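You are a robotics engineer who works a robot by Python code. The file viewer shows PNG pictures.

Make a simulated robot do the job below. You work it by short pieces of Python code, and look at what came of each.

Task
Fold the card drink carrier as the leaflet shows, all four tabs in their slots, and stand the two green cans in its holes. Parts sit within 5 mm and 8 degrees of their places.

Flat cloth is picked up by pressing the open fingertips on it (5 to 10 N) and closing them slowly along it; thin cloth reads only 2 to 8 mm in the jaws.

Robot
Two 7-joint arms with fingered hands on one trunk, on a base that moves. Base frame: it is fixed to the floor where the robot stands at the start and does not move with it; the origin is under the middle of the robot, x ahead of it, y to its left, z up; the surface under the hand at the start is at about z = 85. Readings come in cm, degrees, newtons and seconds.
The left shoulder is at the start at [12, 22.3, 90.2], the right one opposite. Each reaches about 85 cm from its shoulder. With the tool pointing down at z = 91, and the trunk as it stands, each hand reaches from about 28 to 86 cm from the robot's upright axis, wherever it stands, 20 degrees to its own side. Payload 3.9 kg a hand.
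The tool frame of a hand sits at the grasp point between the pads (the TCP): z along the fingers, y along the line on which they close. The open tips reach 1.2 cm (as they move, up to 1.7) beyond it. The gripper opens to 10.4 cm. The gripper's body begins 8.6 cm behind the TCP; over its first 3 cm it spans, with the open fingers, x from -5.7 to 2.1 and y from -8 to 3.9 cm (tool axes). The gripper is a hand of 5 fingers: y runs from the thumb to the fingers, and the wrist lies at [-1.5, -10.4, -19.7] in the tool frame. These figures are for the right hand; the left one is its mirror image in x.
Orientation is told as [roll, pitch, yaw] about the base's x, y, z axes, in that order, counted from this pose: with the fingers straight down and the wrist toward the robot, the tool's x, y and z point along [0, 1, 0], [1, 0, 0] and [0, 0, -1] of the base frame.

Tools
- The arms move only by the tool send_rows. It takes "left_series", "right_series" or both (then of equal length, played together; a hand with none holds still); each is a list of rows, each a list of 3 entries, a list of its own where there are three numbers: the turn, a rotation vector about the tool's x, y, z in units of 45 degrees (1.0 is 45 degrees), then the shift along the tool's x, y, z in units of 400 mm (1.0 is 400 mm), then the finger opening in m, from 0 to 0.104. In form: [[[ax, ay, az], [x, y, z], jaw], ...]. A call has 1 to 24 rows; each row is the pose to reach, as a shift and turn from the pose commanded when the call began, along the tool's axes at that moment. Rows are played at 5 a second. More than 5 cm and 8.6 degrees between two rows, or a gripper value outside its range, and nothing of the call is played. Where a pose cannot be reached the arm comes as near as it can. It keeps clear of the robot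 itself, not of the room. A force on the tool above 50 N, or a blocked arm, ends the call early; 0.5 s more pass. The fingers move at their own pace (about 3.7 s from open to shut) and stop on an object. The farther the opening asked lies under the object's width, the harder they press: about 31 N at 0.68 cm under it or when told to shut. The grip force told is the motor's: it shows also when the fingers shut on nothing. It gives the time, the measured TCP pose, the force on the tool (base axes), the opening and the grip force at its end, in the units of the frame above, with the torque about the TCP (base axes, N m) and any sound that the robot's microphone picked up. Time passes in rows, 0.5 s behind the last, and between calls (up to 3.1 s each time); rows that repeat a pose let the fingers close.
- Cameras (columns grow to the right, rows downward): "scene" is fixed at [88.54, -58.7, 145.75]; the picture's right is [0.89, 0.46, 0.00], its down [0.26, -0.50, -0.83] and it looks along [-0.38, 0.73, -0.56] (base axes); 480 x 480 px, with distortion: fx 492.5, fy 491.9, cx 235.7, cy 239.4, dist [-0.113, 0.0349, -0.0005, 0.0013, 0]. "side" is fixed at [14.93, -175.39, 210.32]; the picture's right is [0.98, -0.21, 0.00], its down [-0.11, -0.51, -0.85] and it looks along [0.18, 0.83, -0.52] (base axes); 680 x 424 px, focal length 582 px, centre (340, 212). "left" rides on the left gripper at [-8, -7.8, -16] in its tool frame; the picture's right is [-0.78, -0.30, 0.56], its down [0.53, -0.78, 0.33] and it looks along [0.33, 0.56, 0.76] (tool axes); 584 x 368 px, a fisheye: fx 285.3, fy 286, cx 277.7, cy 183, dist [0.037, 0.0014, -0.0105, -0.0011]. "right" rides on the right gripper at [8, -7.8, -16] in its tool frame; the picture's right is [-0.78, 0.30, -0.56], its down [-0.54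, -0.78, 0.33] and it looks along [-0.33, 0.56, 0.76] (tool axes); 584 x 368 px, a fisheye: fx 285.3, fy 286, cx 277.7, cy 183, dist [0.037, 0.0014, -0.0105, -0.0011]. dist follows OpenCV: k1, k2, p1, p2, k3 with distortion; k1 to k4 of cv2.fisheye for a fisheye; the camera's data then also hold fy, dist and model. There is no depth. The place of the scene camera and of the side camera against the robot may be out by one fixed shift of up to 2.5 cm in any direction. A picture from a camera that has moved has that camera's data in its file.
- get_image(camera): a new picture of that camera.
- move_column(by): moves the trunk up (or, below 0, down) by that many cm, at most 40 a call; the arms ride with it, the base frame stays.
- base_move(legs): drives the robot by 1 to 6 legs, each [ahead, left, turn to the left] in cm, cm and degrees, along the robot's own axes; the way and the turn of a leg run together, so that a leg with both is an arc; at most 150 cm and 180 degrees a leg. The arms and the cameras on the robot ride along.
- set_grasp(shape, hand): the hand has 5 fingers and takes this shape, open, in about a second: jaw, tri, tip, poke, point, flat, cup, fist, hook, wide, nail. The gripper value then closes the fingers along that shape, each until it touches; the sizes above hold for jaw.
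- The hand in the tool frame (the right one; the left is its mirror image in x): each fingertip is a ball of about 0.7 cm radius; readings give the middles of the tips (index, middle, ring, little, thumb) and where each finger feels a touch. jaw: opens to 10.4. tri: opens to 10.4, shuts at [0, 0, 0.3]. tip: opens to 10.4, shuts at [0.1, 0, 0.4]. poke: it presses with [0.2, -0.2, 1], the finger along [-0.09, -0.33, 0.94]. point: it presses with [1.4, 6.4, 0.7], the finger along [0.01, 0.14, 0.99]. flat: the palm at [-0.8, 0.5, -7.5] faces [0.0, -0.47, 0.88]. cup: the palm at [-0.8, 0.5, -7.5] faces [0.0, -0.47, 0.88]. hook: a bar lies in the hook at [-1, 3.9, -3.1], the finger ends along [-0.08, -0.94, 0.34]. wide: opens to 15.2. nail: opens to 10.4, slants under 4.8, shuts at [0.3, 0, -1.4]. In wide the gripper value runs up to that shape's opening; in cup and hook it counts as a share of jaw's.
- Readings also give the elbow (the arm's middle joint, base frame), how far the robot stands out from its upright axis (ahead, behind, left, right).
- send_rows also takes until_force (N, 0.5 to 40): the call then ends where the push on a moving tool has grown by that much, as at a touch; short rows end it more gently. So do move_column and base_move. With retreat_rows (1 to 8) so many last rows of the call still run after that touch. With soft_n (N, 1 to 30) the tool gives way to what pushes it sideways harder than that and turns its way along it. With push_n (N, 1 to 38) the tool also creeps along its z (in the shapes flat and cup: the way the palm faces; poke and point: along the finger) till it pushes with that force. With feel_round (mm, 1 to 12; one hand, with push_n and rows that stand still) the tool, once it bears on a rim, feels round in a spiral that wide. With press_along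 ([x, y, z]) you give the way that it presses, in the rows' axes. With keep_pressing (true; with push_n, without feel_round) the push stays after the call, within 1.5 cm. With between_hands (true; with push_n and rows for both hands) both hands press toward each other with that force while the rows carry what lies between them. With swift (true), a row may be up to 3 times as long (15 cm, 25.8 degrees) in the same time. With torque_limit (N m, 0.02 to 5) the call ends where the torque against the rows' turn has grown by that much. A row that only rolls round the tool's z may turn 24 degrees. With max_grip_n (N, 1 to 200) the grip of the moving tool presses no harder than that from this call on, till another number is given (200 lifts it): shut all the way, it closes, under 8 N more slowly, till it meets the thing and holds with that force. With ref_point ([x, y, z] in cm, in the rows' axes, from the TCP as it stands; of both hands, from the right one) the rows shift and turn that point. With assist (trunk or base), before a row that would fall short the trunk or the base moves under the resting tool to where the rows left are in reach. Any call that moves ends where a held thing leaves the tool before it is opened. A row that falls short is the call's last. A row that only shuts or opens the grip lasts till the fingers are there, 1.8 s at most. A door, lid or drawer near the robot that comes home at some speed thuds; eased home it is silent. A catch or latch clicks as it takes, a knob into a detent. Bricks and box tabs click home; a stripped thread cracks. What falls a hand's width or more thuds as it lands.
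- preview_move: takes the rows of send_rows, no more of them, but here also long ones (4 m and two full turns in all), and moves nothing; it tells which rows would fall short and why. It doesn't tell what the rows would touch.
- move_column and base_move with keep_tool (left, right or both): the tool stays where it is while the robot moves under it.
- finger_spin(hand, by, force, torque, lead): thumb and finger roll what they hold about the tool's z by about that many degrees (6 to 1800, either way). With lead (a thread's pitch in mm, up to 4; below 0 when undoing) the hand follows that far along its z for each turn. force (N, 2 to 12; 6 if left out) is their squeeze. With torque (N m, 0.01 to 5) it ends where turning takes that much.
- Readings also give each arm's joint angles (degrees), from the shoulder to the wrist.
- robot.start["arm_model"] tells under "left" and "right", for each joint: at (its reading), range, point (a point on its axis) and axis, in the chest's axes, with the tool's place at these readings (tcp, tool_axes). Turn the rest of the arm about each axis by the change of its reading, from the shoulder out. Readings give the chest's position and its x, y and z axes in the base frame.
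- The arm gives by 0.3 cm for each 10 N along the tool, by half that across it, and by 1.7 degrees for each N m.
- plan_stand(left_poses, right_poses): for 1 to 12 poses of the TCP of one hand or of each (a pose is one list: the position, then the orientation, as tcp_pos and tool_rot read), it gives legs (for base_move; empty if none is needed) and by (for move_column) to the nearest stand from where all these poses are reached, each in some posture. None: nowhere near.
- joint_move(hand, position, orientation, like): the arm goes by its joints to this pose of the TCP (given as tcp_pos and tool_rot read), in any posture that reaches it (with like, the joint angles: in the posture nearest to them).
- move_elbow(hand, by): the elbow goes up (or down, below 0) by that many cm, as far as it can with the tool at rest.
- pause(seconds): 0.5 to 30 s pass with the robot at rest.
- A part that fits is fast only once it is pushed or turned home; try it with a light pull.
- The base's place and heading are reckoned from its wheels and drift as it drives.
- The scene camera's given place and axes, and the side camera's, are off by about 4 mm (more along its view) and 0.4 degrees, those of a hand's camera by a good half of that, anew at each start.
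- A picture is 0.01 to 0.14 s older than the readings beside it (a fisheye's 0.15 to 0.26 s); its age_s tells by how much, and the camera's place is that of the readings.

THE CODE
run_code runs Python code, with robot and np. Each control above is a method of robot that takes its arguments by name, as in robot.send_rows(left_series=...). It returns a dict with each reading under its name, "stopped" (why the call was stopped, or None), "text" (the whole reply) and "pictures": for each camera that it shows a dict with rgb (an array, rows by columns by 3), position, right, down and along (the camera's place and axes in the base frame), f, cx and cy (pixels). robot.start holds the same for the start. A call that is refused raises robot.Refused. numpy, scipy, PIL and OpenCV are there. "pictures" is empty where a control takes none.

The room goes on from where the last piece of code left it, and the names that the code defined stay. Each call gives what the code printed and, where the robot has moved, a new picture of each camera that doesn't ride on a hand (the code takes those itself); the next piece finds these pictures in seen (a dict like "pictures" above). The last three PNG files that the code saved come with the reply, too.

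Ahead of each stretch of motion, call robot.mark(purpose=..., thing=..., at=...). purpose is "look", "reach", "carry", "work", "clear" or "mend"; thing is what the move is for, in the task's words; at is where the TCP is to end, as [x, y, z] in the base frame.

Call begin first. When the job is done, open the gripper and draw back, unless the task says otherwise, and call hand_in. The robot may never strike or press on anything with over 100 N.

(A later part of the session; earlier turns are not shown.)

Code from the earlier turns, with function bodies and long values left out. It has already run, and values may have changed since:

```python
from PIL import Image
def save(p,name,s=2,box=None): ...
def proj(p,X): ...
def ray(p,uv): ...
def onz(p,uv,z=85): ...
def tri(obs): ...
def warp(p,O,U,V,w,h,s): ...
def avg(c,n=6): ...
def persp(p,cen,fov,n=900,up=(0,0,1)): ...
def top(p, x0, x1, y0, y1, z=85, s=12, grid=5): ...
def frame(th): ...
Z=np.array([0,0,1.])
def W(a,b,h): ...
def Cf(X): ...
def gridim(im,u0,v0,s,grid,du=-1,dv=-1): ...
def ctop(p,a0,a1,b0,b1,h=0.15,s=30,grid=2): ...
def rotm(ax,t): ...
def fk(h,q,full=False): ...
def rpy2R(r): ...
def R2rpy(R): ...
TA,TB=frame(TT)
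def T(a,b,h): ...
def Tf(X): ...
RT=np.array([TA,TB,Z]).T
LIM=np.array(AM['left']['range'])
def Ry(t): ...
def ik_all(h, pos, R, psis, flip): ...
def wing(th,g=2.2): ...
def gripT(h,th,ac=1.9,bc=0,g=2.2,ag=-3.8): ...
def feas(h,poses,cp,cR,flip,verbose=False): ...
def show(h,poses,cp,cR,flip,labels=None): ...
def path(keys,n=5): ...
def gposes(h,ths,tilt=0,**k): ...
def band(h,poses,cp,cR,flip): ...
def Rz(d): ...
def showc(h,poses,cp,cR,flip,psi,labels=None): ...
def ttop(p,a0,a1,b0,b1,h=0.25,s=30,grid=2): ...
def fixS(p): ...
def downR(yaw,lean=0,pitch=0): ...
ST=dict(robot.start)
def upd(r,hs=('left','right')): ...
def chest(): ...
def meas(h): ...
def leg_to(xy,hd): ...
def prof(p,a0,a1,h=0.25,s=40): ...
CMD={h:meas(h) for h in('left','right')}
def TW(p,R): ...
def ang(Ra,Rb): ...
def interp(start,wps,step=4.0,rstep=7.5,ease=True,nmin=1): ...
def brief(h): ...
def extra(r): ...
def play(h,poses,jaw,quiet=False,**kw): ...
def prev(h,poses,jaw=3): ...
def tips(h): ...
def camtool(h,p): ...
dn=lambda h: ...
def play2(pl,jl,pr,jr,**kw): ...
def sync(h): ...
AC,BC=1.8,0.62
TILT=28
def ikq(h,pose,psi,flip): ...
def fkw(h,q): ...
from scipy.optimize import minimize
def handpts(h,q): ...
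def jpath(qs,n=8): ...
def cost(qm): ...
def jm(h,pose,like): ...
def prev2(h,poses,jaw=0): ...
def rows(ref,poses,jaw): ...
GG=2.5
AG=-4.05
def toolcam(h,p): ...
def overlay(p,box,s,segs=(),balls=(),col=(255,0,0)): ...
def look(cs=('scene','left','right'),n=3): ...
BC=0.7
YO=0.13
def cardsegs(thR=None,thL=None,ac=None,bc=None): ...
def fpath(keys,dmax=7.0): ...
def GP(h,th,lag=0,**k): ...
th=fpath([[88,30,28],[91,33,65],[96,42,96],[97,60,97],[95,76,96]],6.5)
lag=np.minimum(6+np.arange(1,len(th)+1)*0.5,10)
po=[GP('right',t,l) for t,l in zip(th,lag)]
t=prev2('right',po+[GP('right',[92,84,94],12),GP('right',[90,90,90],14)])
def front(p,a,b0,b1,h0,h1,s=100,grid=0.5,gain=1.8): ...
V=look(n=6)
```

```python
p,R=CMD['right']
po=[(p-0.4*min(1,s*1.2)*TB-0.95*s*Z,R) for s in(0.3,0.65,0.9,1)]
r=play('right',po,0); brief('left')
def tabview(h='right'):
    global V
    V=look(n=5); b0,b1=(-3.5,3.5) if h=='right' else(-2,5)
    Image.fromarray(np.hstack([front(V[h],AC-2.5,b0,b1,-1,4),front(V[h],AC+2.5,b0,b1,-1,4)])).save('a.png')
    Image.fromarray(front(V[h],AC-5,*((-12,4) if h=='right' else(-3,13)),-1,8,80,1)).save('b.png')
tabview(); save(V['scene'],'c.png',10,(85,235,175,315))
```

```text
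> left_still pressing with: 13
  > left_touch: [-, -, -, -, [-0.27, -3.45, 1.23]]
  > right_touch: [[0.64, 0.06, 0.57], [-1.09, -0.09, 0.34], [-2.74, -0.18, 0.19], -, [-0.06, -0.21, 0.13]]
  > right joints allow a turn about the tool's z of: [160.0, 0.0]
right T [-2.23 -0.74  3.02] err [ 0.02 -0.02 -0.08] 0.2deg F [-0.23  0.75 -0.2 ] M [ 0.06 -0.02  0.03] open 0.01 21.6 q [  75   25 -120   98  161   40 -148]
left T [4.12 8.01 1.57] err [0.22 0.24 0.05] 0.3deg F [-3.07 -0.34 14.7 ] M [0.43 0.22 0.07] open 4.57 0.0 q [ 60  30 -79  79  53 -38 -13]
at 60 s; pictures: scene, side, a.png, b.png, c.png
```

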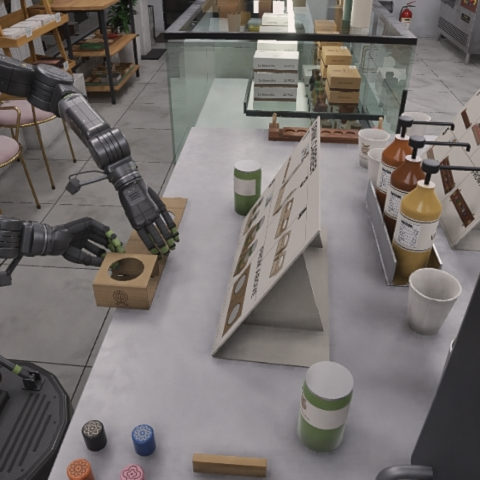

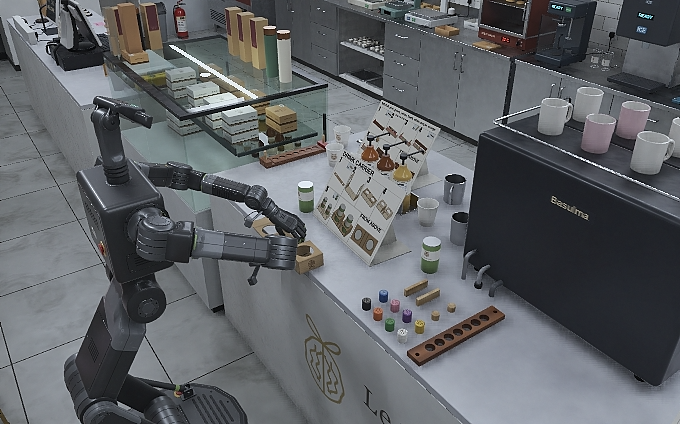

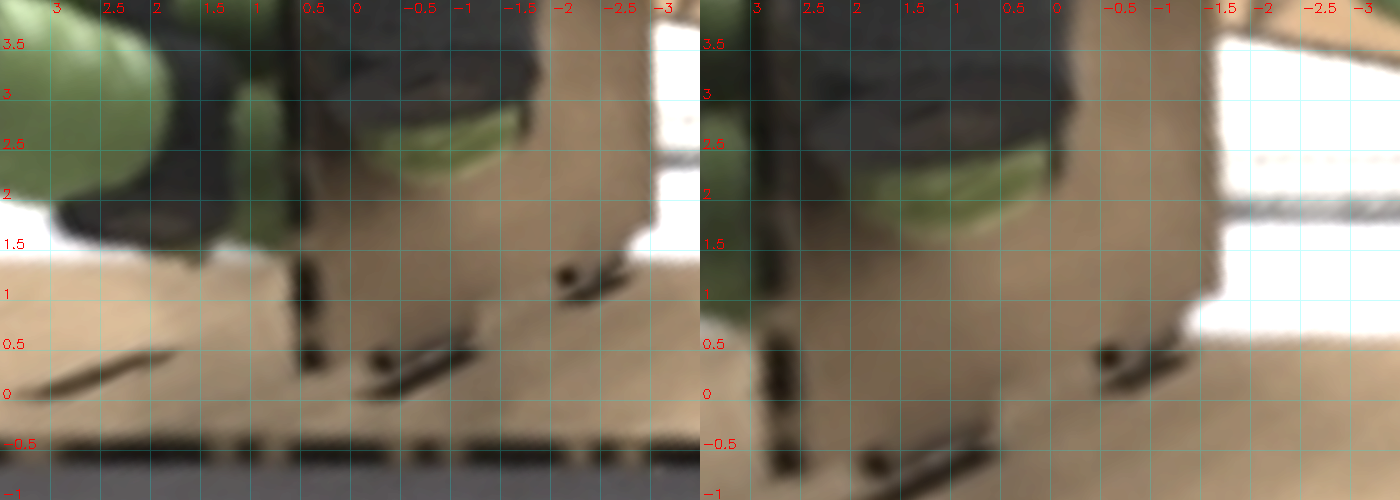

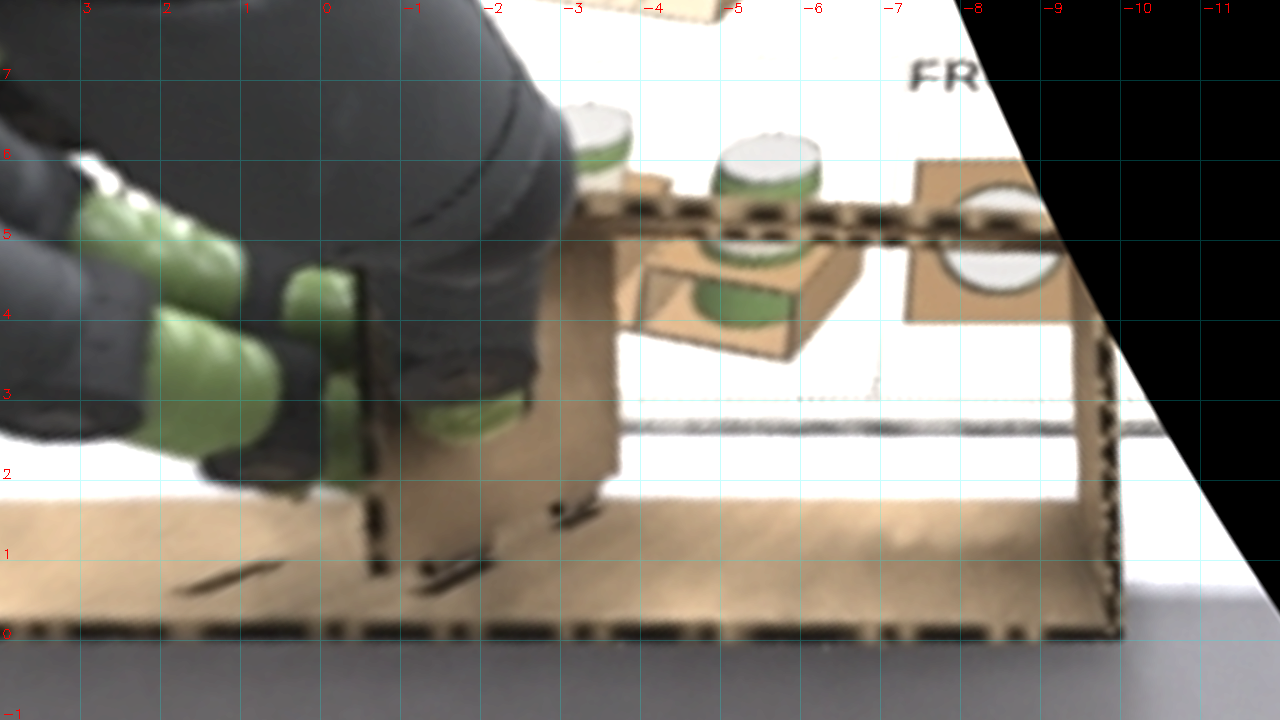

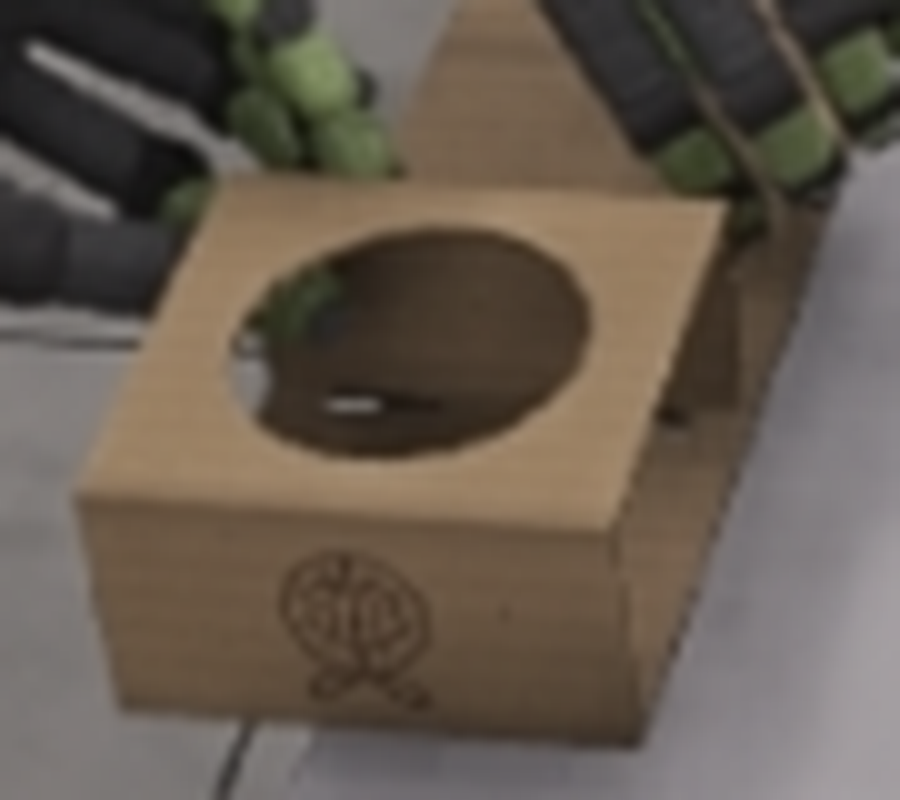

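```python
p,R=CMD['right']
po=[(p-0.03*TB-s*Z,R) for s in(0.15,0.3,0.4,0.5,0.6,0.6,0.6)]
r=play('right',po,0); brief('left'); print(ST['right_fingertips'])
tabview(); save(V['scene'],'c.png',10,(85,235,175,315))
```

```text
> left_mean force: [-1.05, -1.46, 13.11]
  > left_still pressing with: 13
  > left_touch: [-, -, -, -, [-0.38, -3.53, 1.15]]
  > right_mean force: [0.08, 0.68, 4.34]
  > right_touch: [[0.6, 0.1, 0.41], [-0.98, 0.07, 0.41], [-2.67, -0.06, -0.03], -, [-0.14, -0.33, 0.26]]
  > right joints allow a turn about the tool's z of: [160.0, -10.0]
  > heard: click, click
right T [-2.2  -0.71  2.55] err [0.05 0.04 0.05] 0.3deg F [-0.15  0.17  4.  ] M [ 0.05 -0.01  0.04] open 0.01 31.4 q [  74   25 -120   98  160   40 -148]
left T [4.13 7.99 1.57] err [0.22 0.22 0.05] 0.3deg F [-2.09 -0.86 13.6 ] M [0.4  0.23 0.1 ] open 4.58 0.0 q [ 60  30 -79  79  53 -38 -13]
[[0.59, 0.51, 0.36], [-1.0, 0.52, 0.39], [-2.65, 0.35, -0.05], [-4.19, 0.04, -1.28], [-0.05, -0.7, 0.24]]
at 62 s; pictures: scene, side, a.png, b.png, c.png
```

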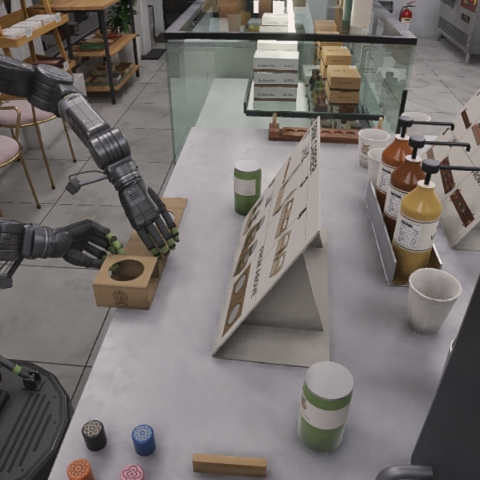

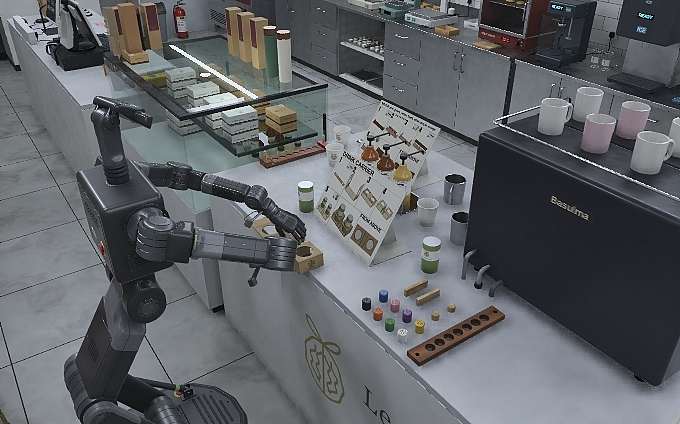

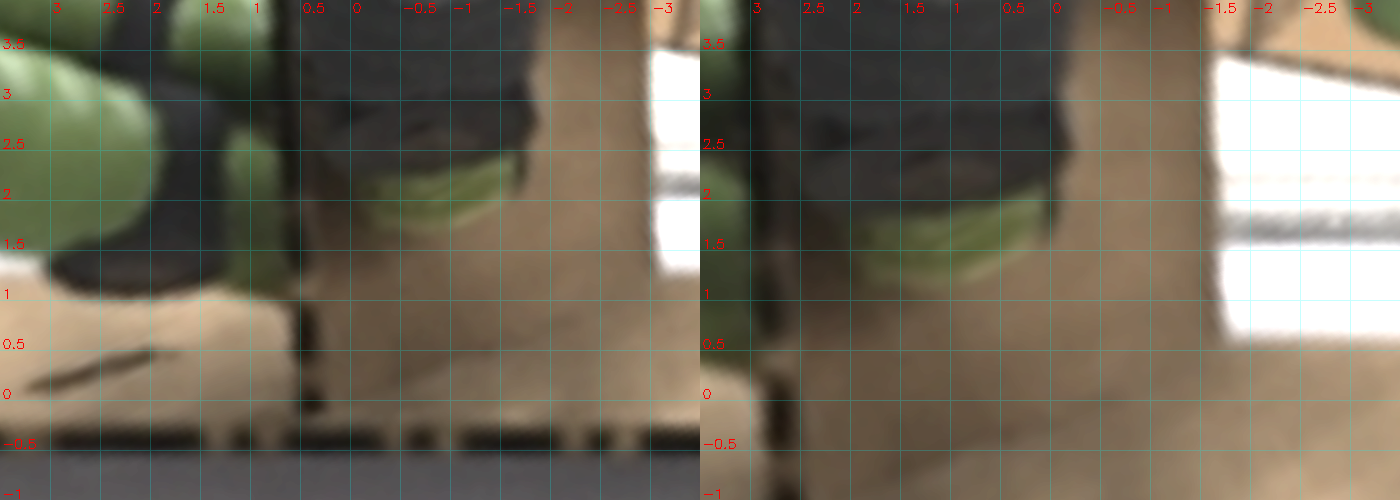

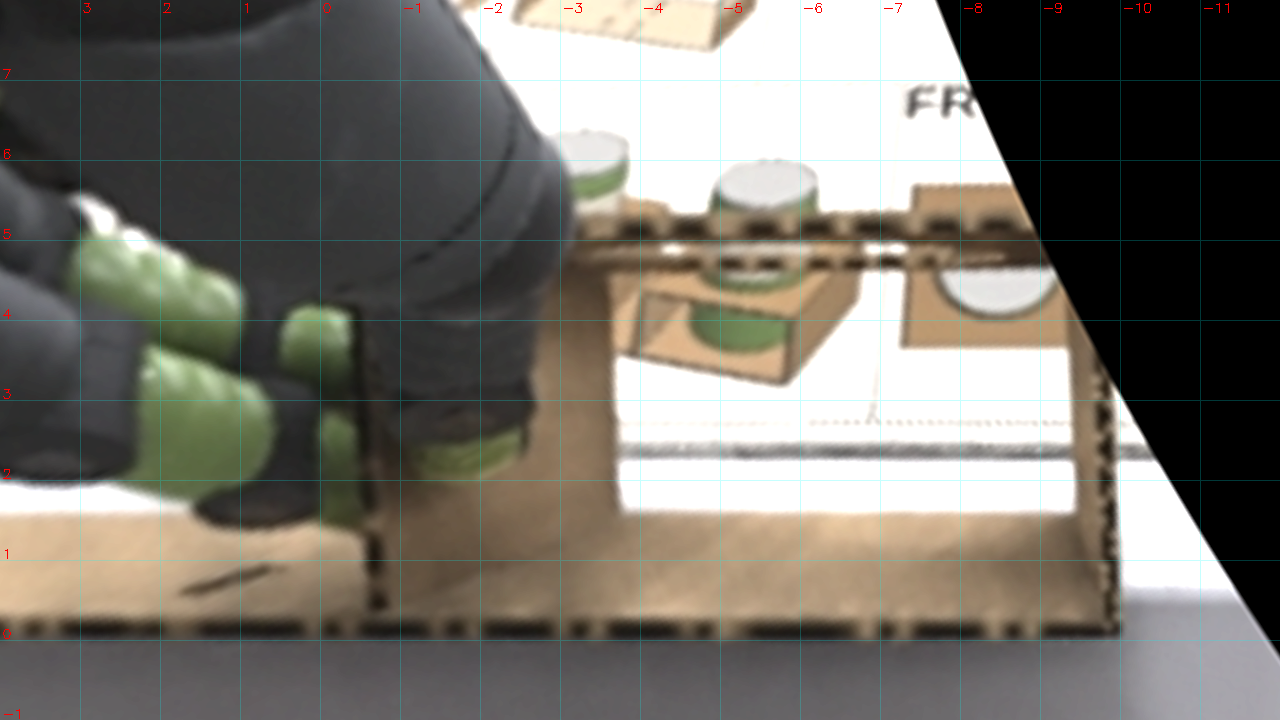

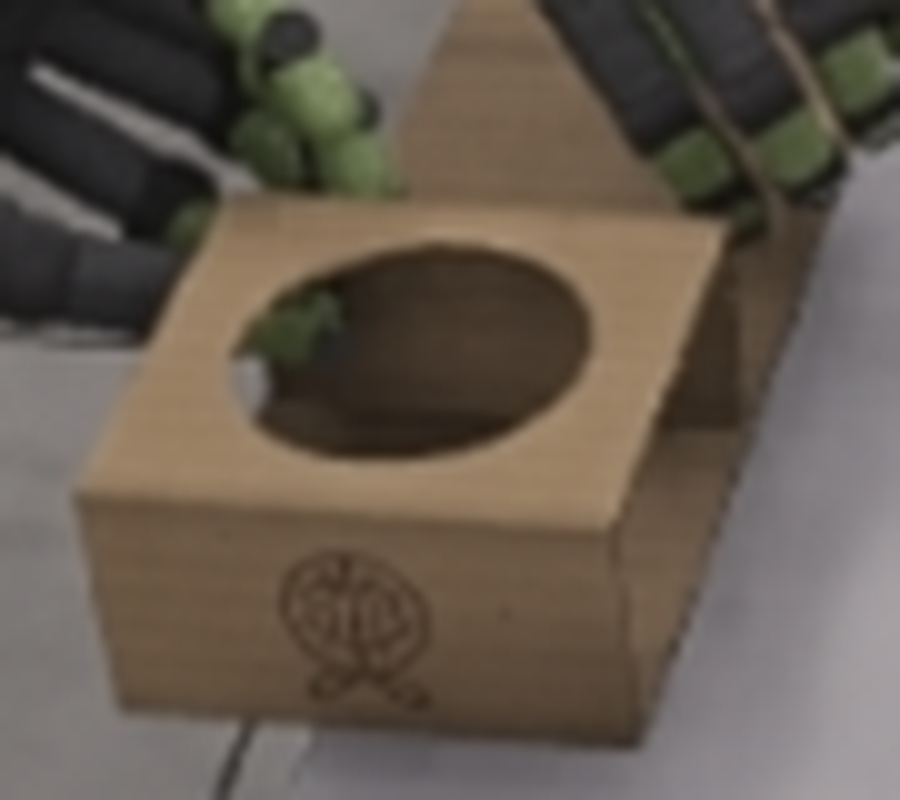

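```python
p,R=CMD['right']
robot.mark(purpose='clear',thing='right end of the card drink carrier',at=(p-6*TA+3*Z).tolist())
r=play('right',[(p+0.1*Z,R),(p+0.1*Z,R),(p+0.1*Z-0.8*TA,R),(p+0.3*Z-2.2*TA,R),(p+0.8*Z-3.8*TA-0.4*TB,R),(p+2*Z-5*TA-1.5*TB,R)],[0,1.6,1.6,1.6,2.2,3.0])
brief('left')
V=look()
Image.fromarray(front(V['right'],AC-5.1,-12,4,-1,8,80,1)).save('b.png'); save(V['scene'],'c.png',10,(85,235,175,315))
Image.fromarray(overlay(V['left'],(100,0,460,300),3,cardsegs([90,90,90],ac=1.6,bc=0.55))).save('a.png')
```

```text
> left_still pressing with: 13
  > left_touch: [-, -, -, -, [-0.31, -3.48, 1.23]]
  > right joints allow a turn about the tool's z of: [180.0, 0.0]
right T [-7.18 -2.01  4.61] err [0.07 0.23 0.11] 0.2deg F [-0.09  0.04 -0.9 ] M [-0.   -0.01 -0.03] open 3.04 0.1 q [  76   29 -122  111  160   48 -150]
left T [4.15 7.98 1.58] err [0.25 0.21 0.06] 0.4deg F [-0.62 -0.71 13.5 ] M [0.43 0.23 0.03] open 4.6 0.1 q [ 60  30 -79  79  53 -38 -13]
at 64 s; pictures: scene, side, b.png, c.png, a.png
```

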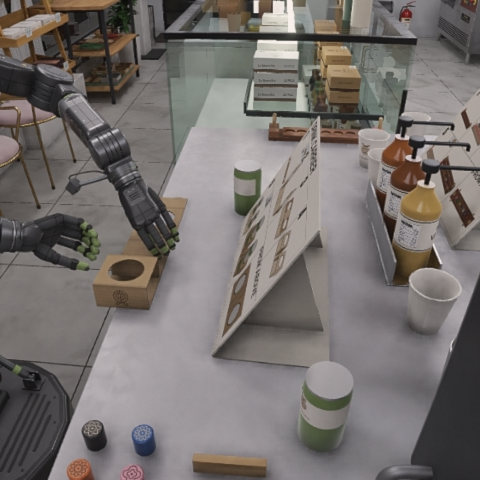

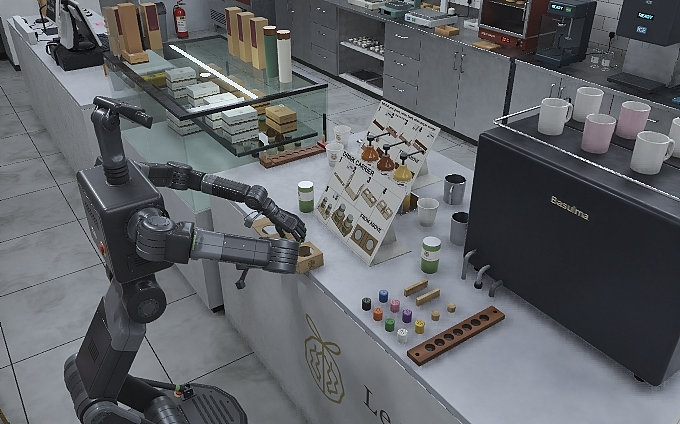

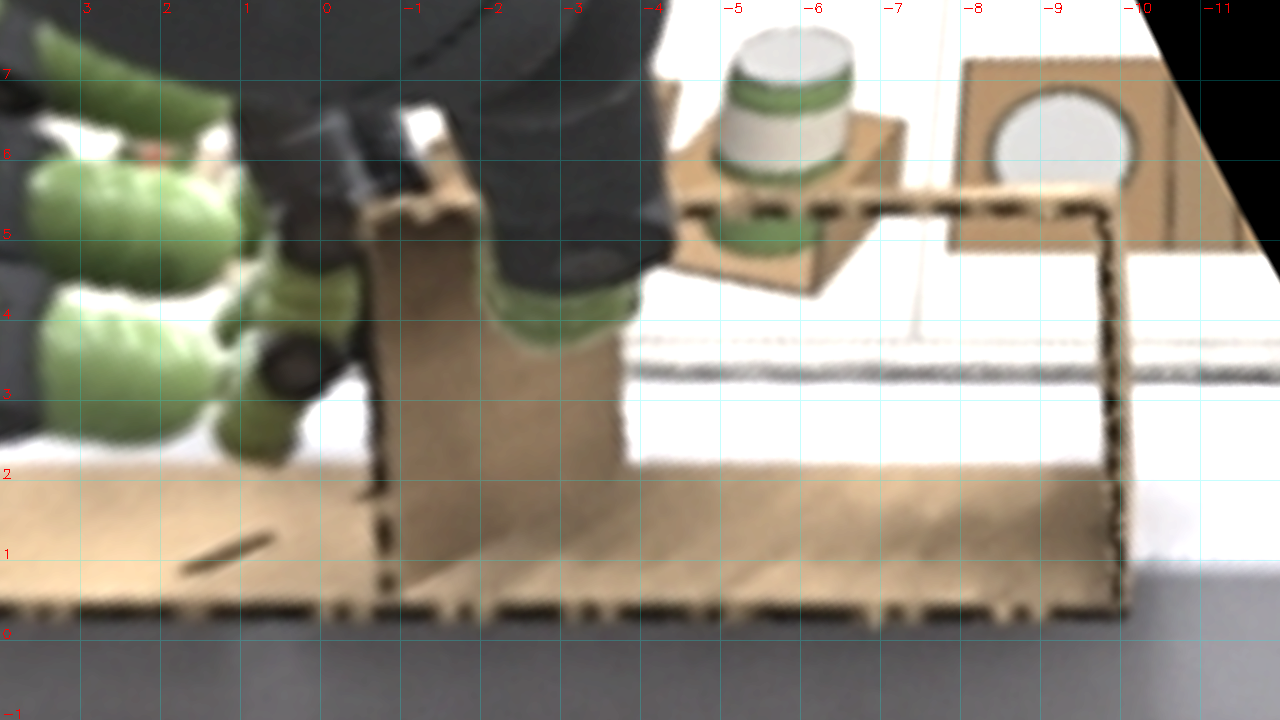

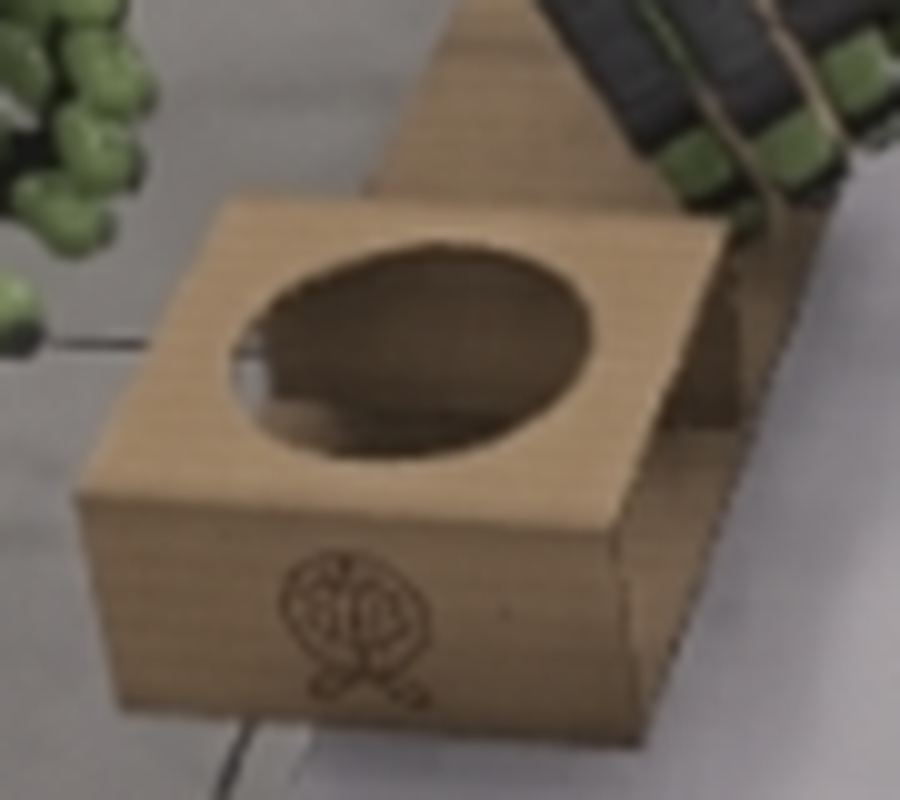

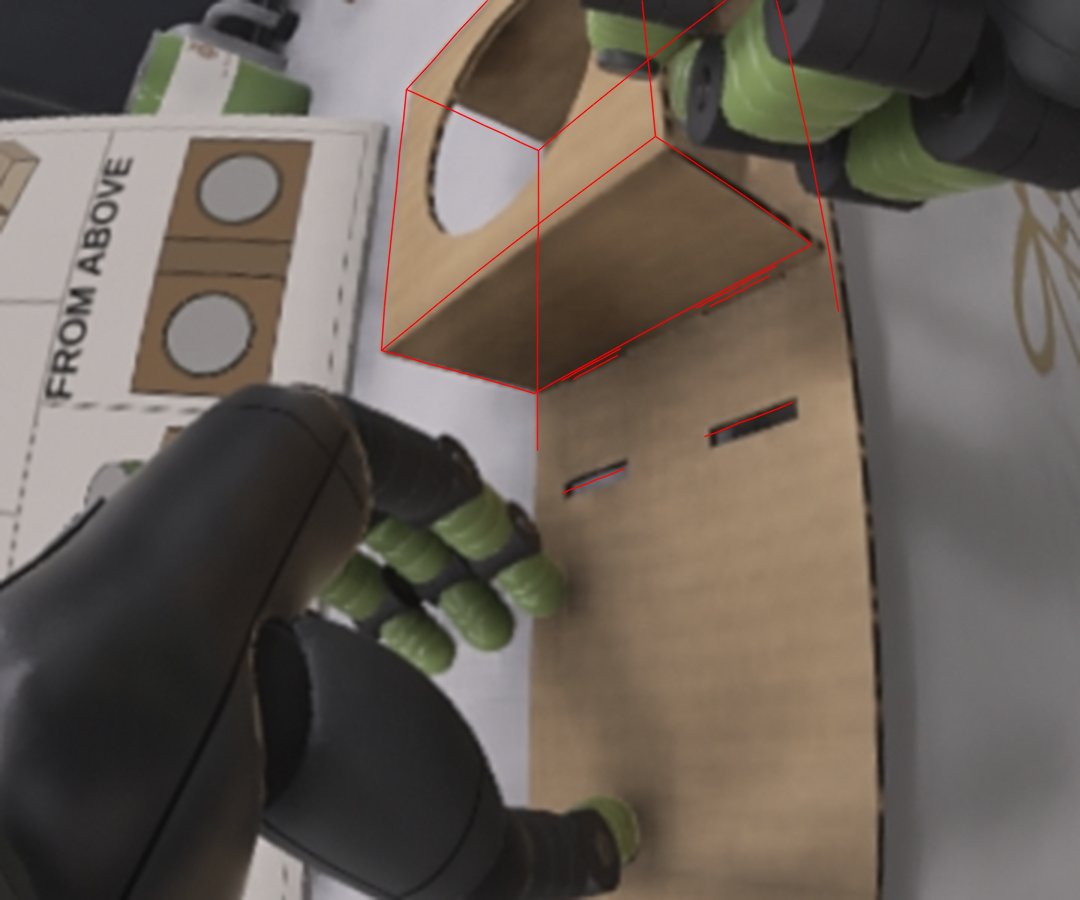

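```python
AC,BC=1.7,0.65
RRd=RT@downR(80,-20,-1.8)
nails=np.array([[0.98,3.15,1.22],[0.35,-3.5,1.2]])
print(nails@RRd.T@RT)
pRd=T(AC+3.65,BC-6.7,5.3+1.35)
hov=(pRd+6*Z-2*TA-1*TB,RRd)
q0=np.array(ST['right_joint angles'])
Q=ikq('right',hov,[50,60,70,80,90,100],-1); print(Q)
q1=Q[3]
for q in jpath([q0,q1],8): H=handpts('right',q); print(q.round(),H[0],H[1],H[2],H[4])
print(prev2('right',interp(CMD['right'],[(CMD['right'][0]+6*Z-2*TB,CMD['right'][1]),hov,(pRd,RRd)]),4.6))
```

```text
[[ 0.02  3.23 -1.39]
 [-0.48 -3.43 -1.35]]
[[  54.     23.66  -47.14   81.48   65.5   -66.3   -49.53]
 [  59.52   27.52  -57.3    81.48   71.64  -60.02  -46.77]
 [  65.91   30.4   -68.18   81.48   77.87  -53.51  -44.65]
 [  72.99   32.15  -79.63   81.48   84.39  -46.85  -43.3 ]
 [  80.42   32.64  -91.39   81.48   91.53  -40.11  -42.95]
 [  87.81   31.85 -103.11   81.48   99.81  -33.4   -44.06]]
[  76.   29. -122.  111.  160.   48. -150.] [-7.5  -2.08  4.53] [-6.62 -5.11  4.43] [-6.61  0.84  3.71] [-25.87 -10.04   5.02]
[  75.   30. -117.  107.  151.   36. -137.] [-5.92  2.18  7.72] [-4.78 -0.67  6.95] [-5.33  5.28  7.51] [-23.47  -7.43   6.92]
[  75.   30. -111.  103.  141.   24. -124.] [-5.03  5.11 10.5 ] [-3.67  2.54  9.29] [-4.77  8.26 10.71] [-21.55  -6.14   9.23]
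[  75.   30. -106.  100.  132.   12. -110.] [-4.45  6.63 12.45] [-2.94  4.28 10.97] [-4.46  9.77 12.85] [-19.88  -6.09  11.62]
[  74.   31. -101.   96.  122.    0.  -97.] [-3.71  6.68 13.43] [-2.2   4.42 11.81] [-3.89  9.82 13.82] [-18.3   -7.02  14.03]
[ 74.  31. -96.  92. 113. -11. -83.] [-2.52  5.26 13.57] [-1.15  2.93 11.94] [-2.71  8.41 13.81] [-16.72  -8.55  16.51]
[ 74.  31. -90.  89. 103. -23. -70.] [-0.77  2.38 13.25] [ 0.29 -0.17 11.7 ] [-0.8   5.54 13.2 ] [-15.12 -10.3   19.12]
[ 73.  32. -85.  85.  94. -35. -57.] [ 1.34 -1.87 12.86] [ 1.9  -4.68 11.52] [ 1.67  1.25 12.43] [-13.49 -11.92  21.81]
[ 73.  32. -80.  81.  84. -47. -43.] [ 3.44 -7.28 12.76] [  3.3  -10.27  11.73] [ 4.28 -4.36 11.9 ] [-11.7  -13.22  24.44]
every row is in reach
at 64 s; pictures: scene, side
```

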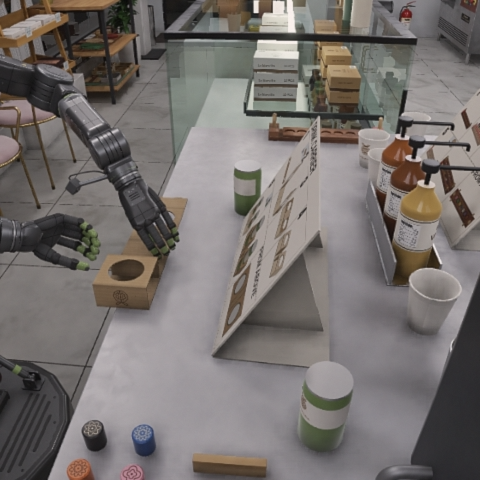

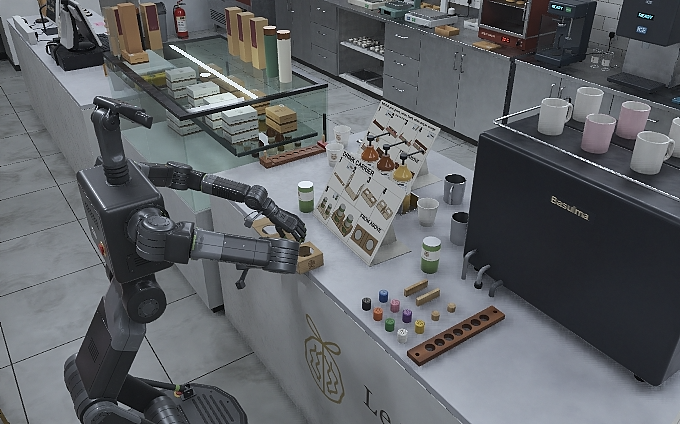

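```python
def cost(qm):
    Q=jpath([q0,qm,q1]); H=np.array([handpts('right',q) for q in Q])
    c=np.sum(np.diff(H[:,0],axis=0)**2)+np.sum(np.diff(H[:,5],axis=0)**2)+0.02*np.sum(np.diff(Q,axis=0)**2)
    c+=5*np.sum(np.maximum(np.minimum(H[...,0]+7,11-H[...,2]),0)**2)+5*np.sum(np.maximum(H[:,2,1]-np.interp(np.arange(17),[0,8,16],[1,-3,-3]),0)**2)
    return c
res=minimize(cost,(q0+q1)/2,bounds=[(a+5,b-5) for a,b in LIM],method='L-BFGS-B'); qm=res.x; print(qm)
for q in jpath([q0,qm,q1]): H=handpts('right',q); print(q.round(),H[0],H[2],H[5])
```

```text
[  80.23   57.02 -110.84  115.53  134.74   -1.15  -99.96]
[  76.   29. -122.  111.  160.   48. -150.] [-7.5  -2.08  4.53] [-6.61  0.84  3.71] [-24.24 -11.09  16.24]
[  76.   33. -121.  111.  157.   42. -144.] [-7.33 -2.29  5.54] [-6.52  0.71  4.97] [-23.34 -12.74  17.08]
[  77.   36. -119.  112.  154.   35. -138.] [-7.34 -2.66  6.6 ] [-6.62  0.4   6.25] [-22.53 -14.43  17.97]
[  77.   40. -118.  113.  151.   29. -132.] [-7.53 -3.19  7.65] [-6.89 -0.1   7.51] [-21.82 -16.15  18.89]
[  78.   43. -116.  113.  148.   23. -125.] [-7.91 -3.91  8.67] [-7.34 -0.8   8.68] [-21.23 -17.91  19.85]
[  78.   47. -115.  114.  144.   17. -119.] [-8.45 -4.82  9.6 ] [-7.95 -1.7   9.74] [-20.74 -19.69  20.85]
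[  79.   50. -114.  114.  141.   11. -113.] [-9.15 -5.95 10.43] [-8.71 -2.82 10.66] [-20.37 -21.49  21.87]
[  80.   54. -112.  115.  138.    5. -106.] [-9.98 -7.28 11.13] [-9.59 -4.15 11.4 ] [-20.12 -23.3   22.92]
[  80.   57. -111.  116.  135.   -1. -100.] [-10.94  -8.84  11.69] [-10.58  -5.71  11.96] [-19.99 -25.12  24.  ]
[  79.   54. -107.  111.  128.   -7.  -93.] [-9.43 -7.62 12.04] [-9.22 -4.47 12.25] [-17.5  -24.13  24.72]
[  78.   51. -103.  107.  122.  -13.  -86.] [-7.84 -6.71 12.24] [-7.73 -3.55 12.36] [-15.13 -23.08  25.56]
[ 78.  48. -99. 103. 116. -18. -79.] [-6.13 -6.11 12.36] [-6.06 -2.95 12.34] [-12.88 -22.01  26.5 ]
[ 77.  45. -95.  99. 110. -24. -72.] [-4.29 -5.8  12.43] [-4.2  -2.65 12.26] [-10.77 -20.93  27.51]
[ 76.  41. -91.  94. 103. -30. -65.] [-2.35 -5.79 12.49] [-2.16 -2.65 12.16] [ -8.8  -19.9   28.55]
[ 75.  38. -87.  90.  97. -35. -57.] [-0.36 -6.04 12.57] [-0.   -2.94 12.06] [ -6.96 -18.91  29.58]
[ 74.  35. -84.  86.  91. -41. -50.] [ 1.6  -6.55 12.67] [ 2.17 -3.52 11.99] [ -5.25 -18.01  30.57]
[ 73.  32. -80.  81.  84. -47. -43.] [ 3.44 -7.28 12.76] [ 4.28 -4.36 11.9 ] [ -3.66 -17.18  31.46]
at 64 s; pictures: none, as the robot has not moved
```

```python
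robot.mark(purpose='reach',thing='card drink carrier',at=pRd.tolist())
r=jm('right',fkw('right',qm),qm)
if not r['stopped'] and abs(ST['right_joint angles'][4]+ST['right_joint angles'][6]-qm[4]-qm[6])<25:
    r=jm('right',hov,q1)
    r=play('right',interp(CMD['right'],[(pRd+2*Z-0.1*TA,RRd),(pRd+0.9*Z,RRd)],step=1.6),4.6)
    print(tips('right'))
V=look()
Image.fromarray(np.hstack([ttop(V[c],-6,12,-14,4,5.3,s=40,grid=1) for c in ('right','scene')])).save('c.png'); save(V['right'],'a.png')
```

```text
> left_still pressing with: 13
  > left_touch: [-, -, -, -, [-0.23, -3.55, 1.08]]
right T [-10.94  -8.84  11.72] err [ 0.   -0.    0.03] 0.3deg F [ 0.02  0.32 -0.1 ] M [-0.01  0.01 -0.01] open 3.05 0.1 q [  79   58 -110  116  121   -1  -87]
  > left_still pressing with: 13
  > left_touch: [[-1.03, 3.25, 1.23], -, -, -, [-0.38, -3.52, 1.21]]
right T [ 3.4  -6.96 12.66] err [0.05 0.09 0.01] 0.5deg F [ 0.36 -0.69  1.1 ] M [0.02 0.   0.02] open 3.05 0.0 q [ 71  32 -77  82  83 -48 -44]
  > left_still pressing with: 13
  > left_touch: [-, -, -, -, [-0.39, -3.56, 1.21]]
  > right joints allow a turn about the tool's z of: [190.0, -70.0]
right T [ 5.27 -5.99  7.51] err [-0.08  0.06 -0.04] 0.3deg F [ 0.01 -0.76 -0.2 ] M [-0.01 -0.01  0.01] open 4.56 0.2 q [ 67  27 -77  72  84 -44 -51]
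[[ 5.27 -2.96  7.  ]
 [ 6.97 -3.27  7.59]
 [ 8.28 -3.36  8.57]
 [ 9.33 -3.42 10.22]
 [ 4.94 -9.05  7.13]]
at 69 s; pictures: scene, side, c.png, a.png
```

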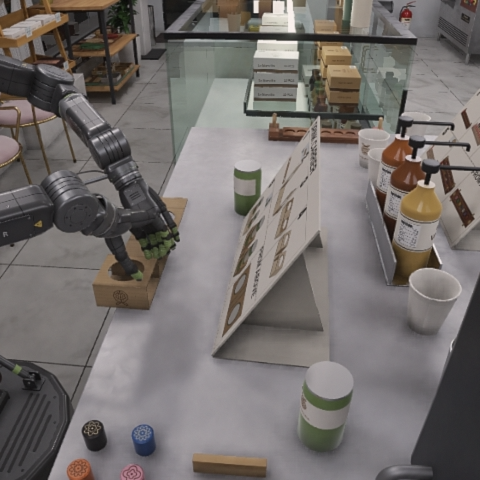

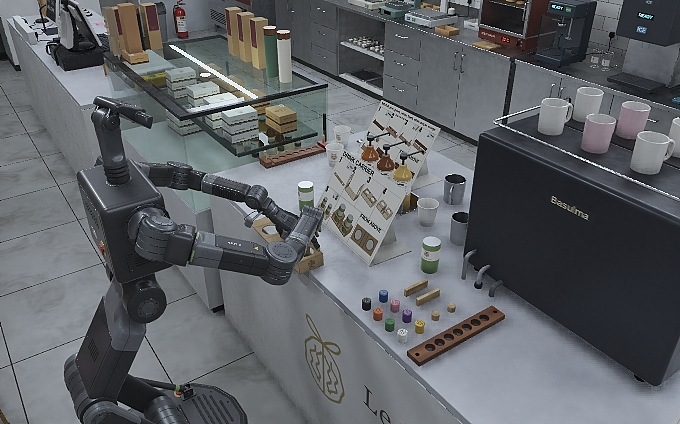

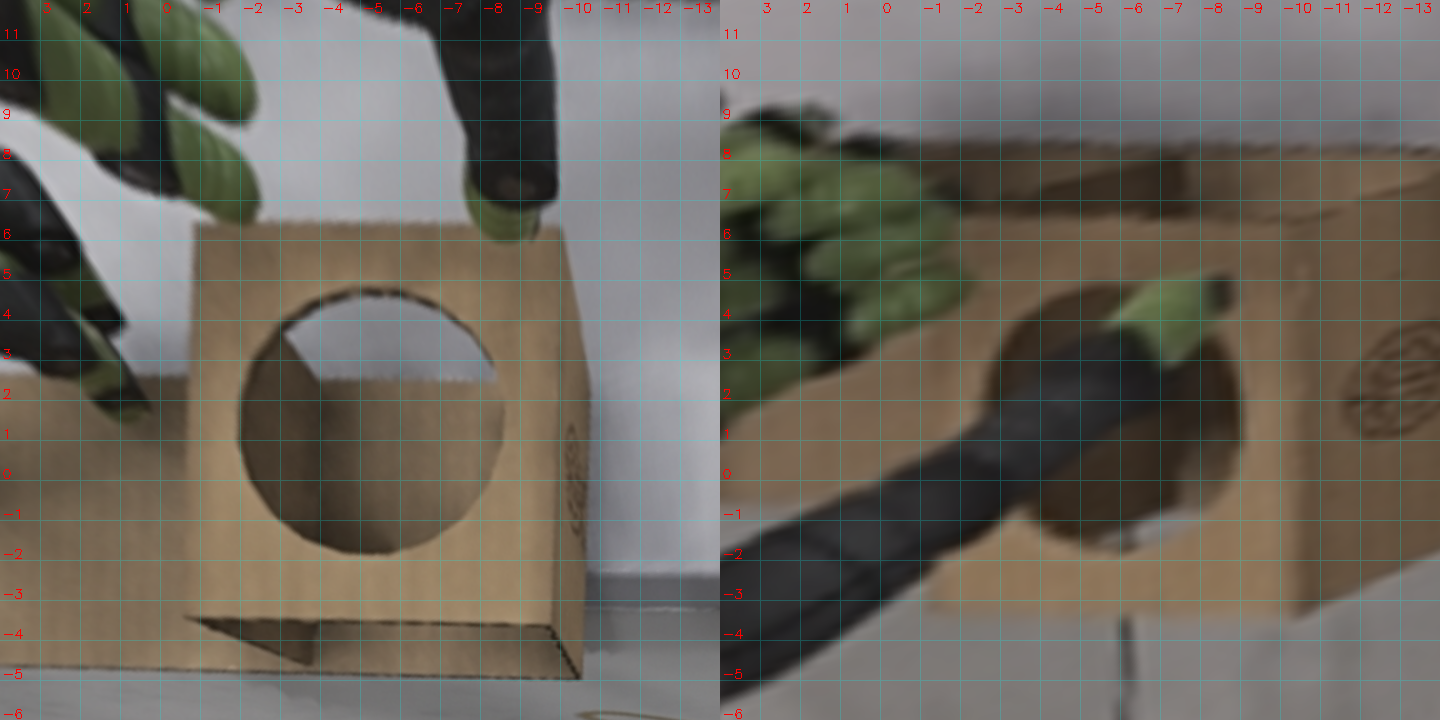

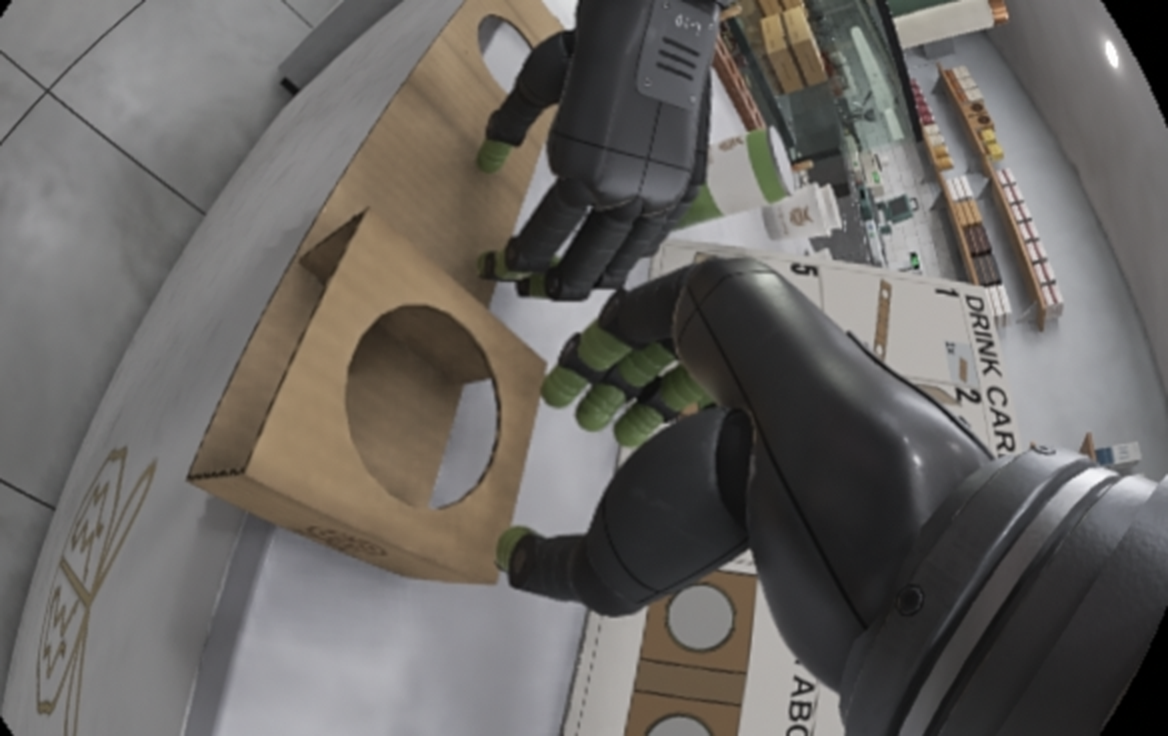

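```python
V=look(n=6); V['side']=avg('side',6)
Image.fromarray(np.vstack([ttop(V['scene'],-6,9,8,40,0.15,s=45,grid=1),ttop(V['right'],-6,9,8,40,0.15,s=45,grid=1)])).save('c.png')
Image.fromarray(ttop(V['left'],-6,9,-12,20,0.3,s=45,grid=1)).save('a.png')
```

```text
at 69 s; pictures: c.png, a.png
```

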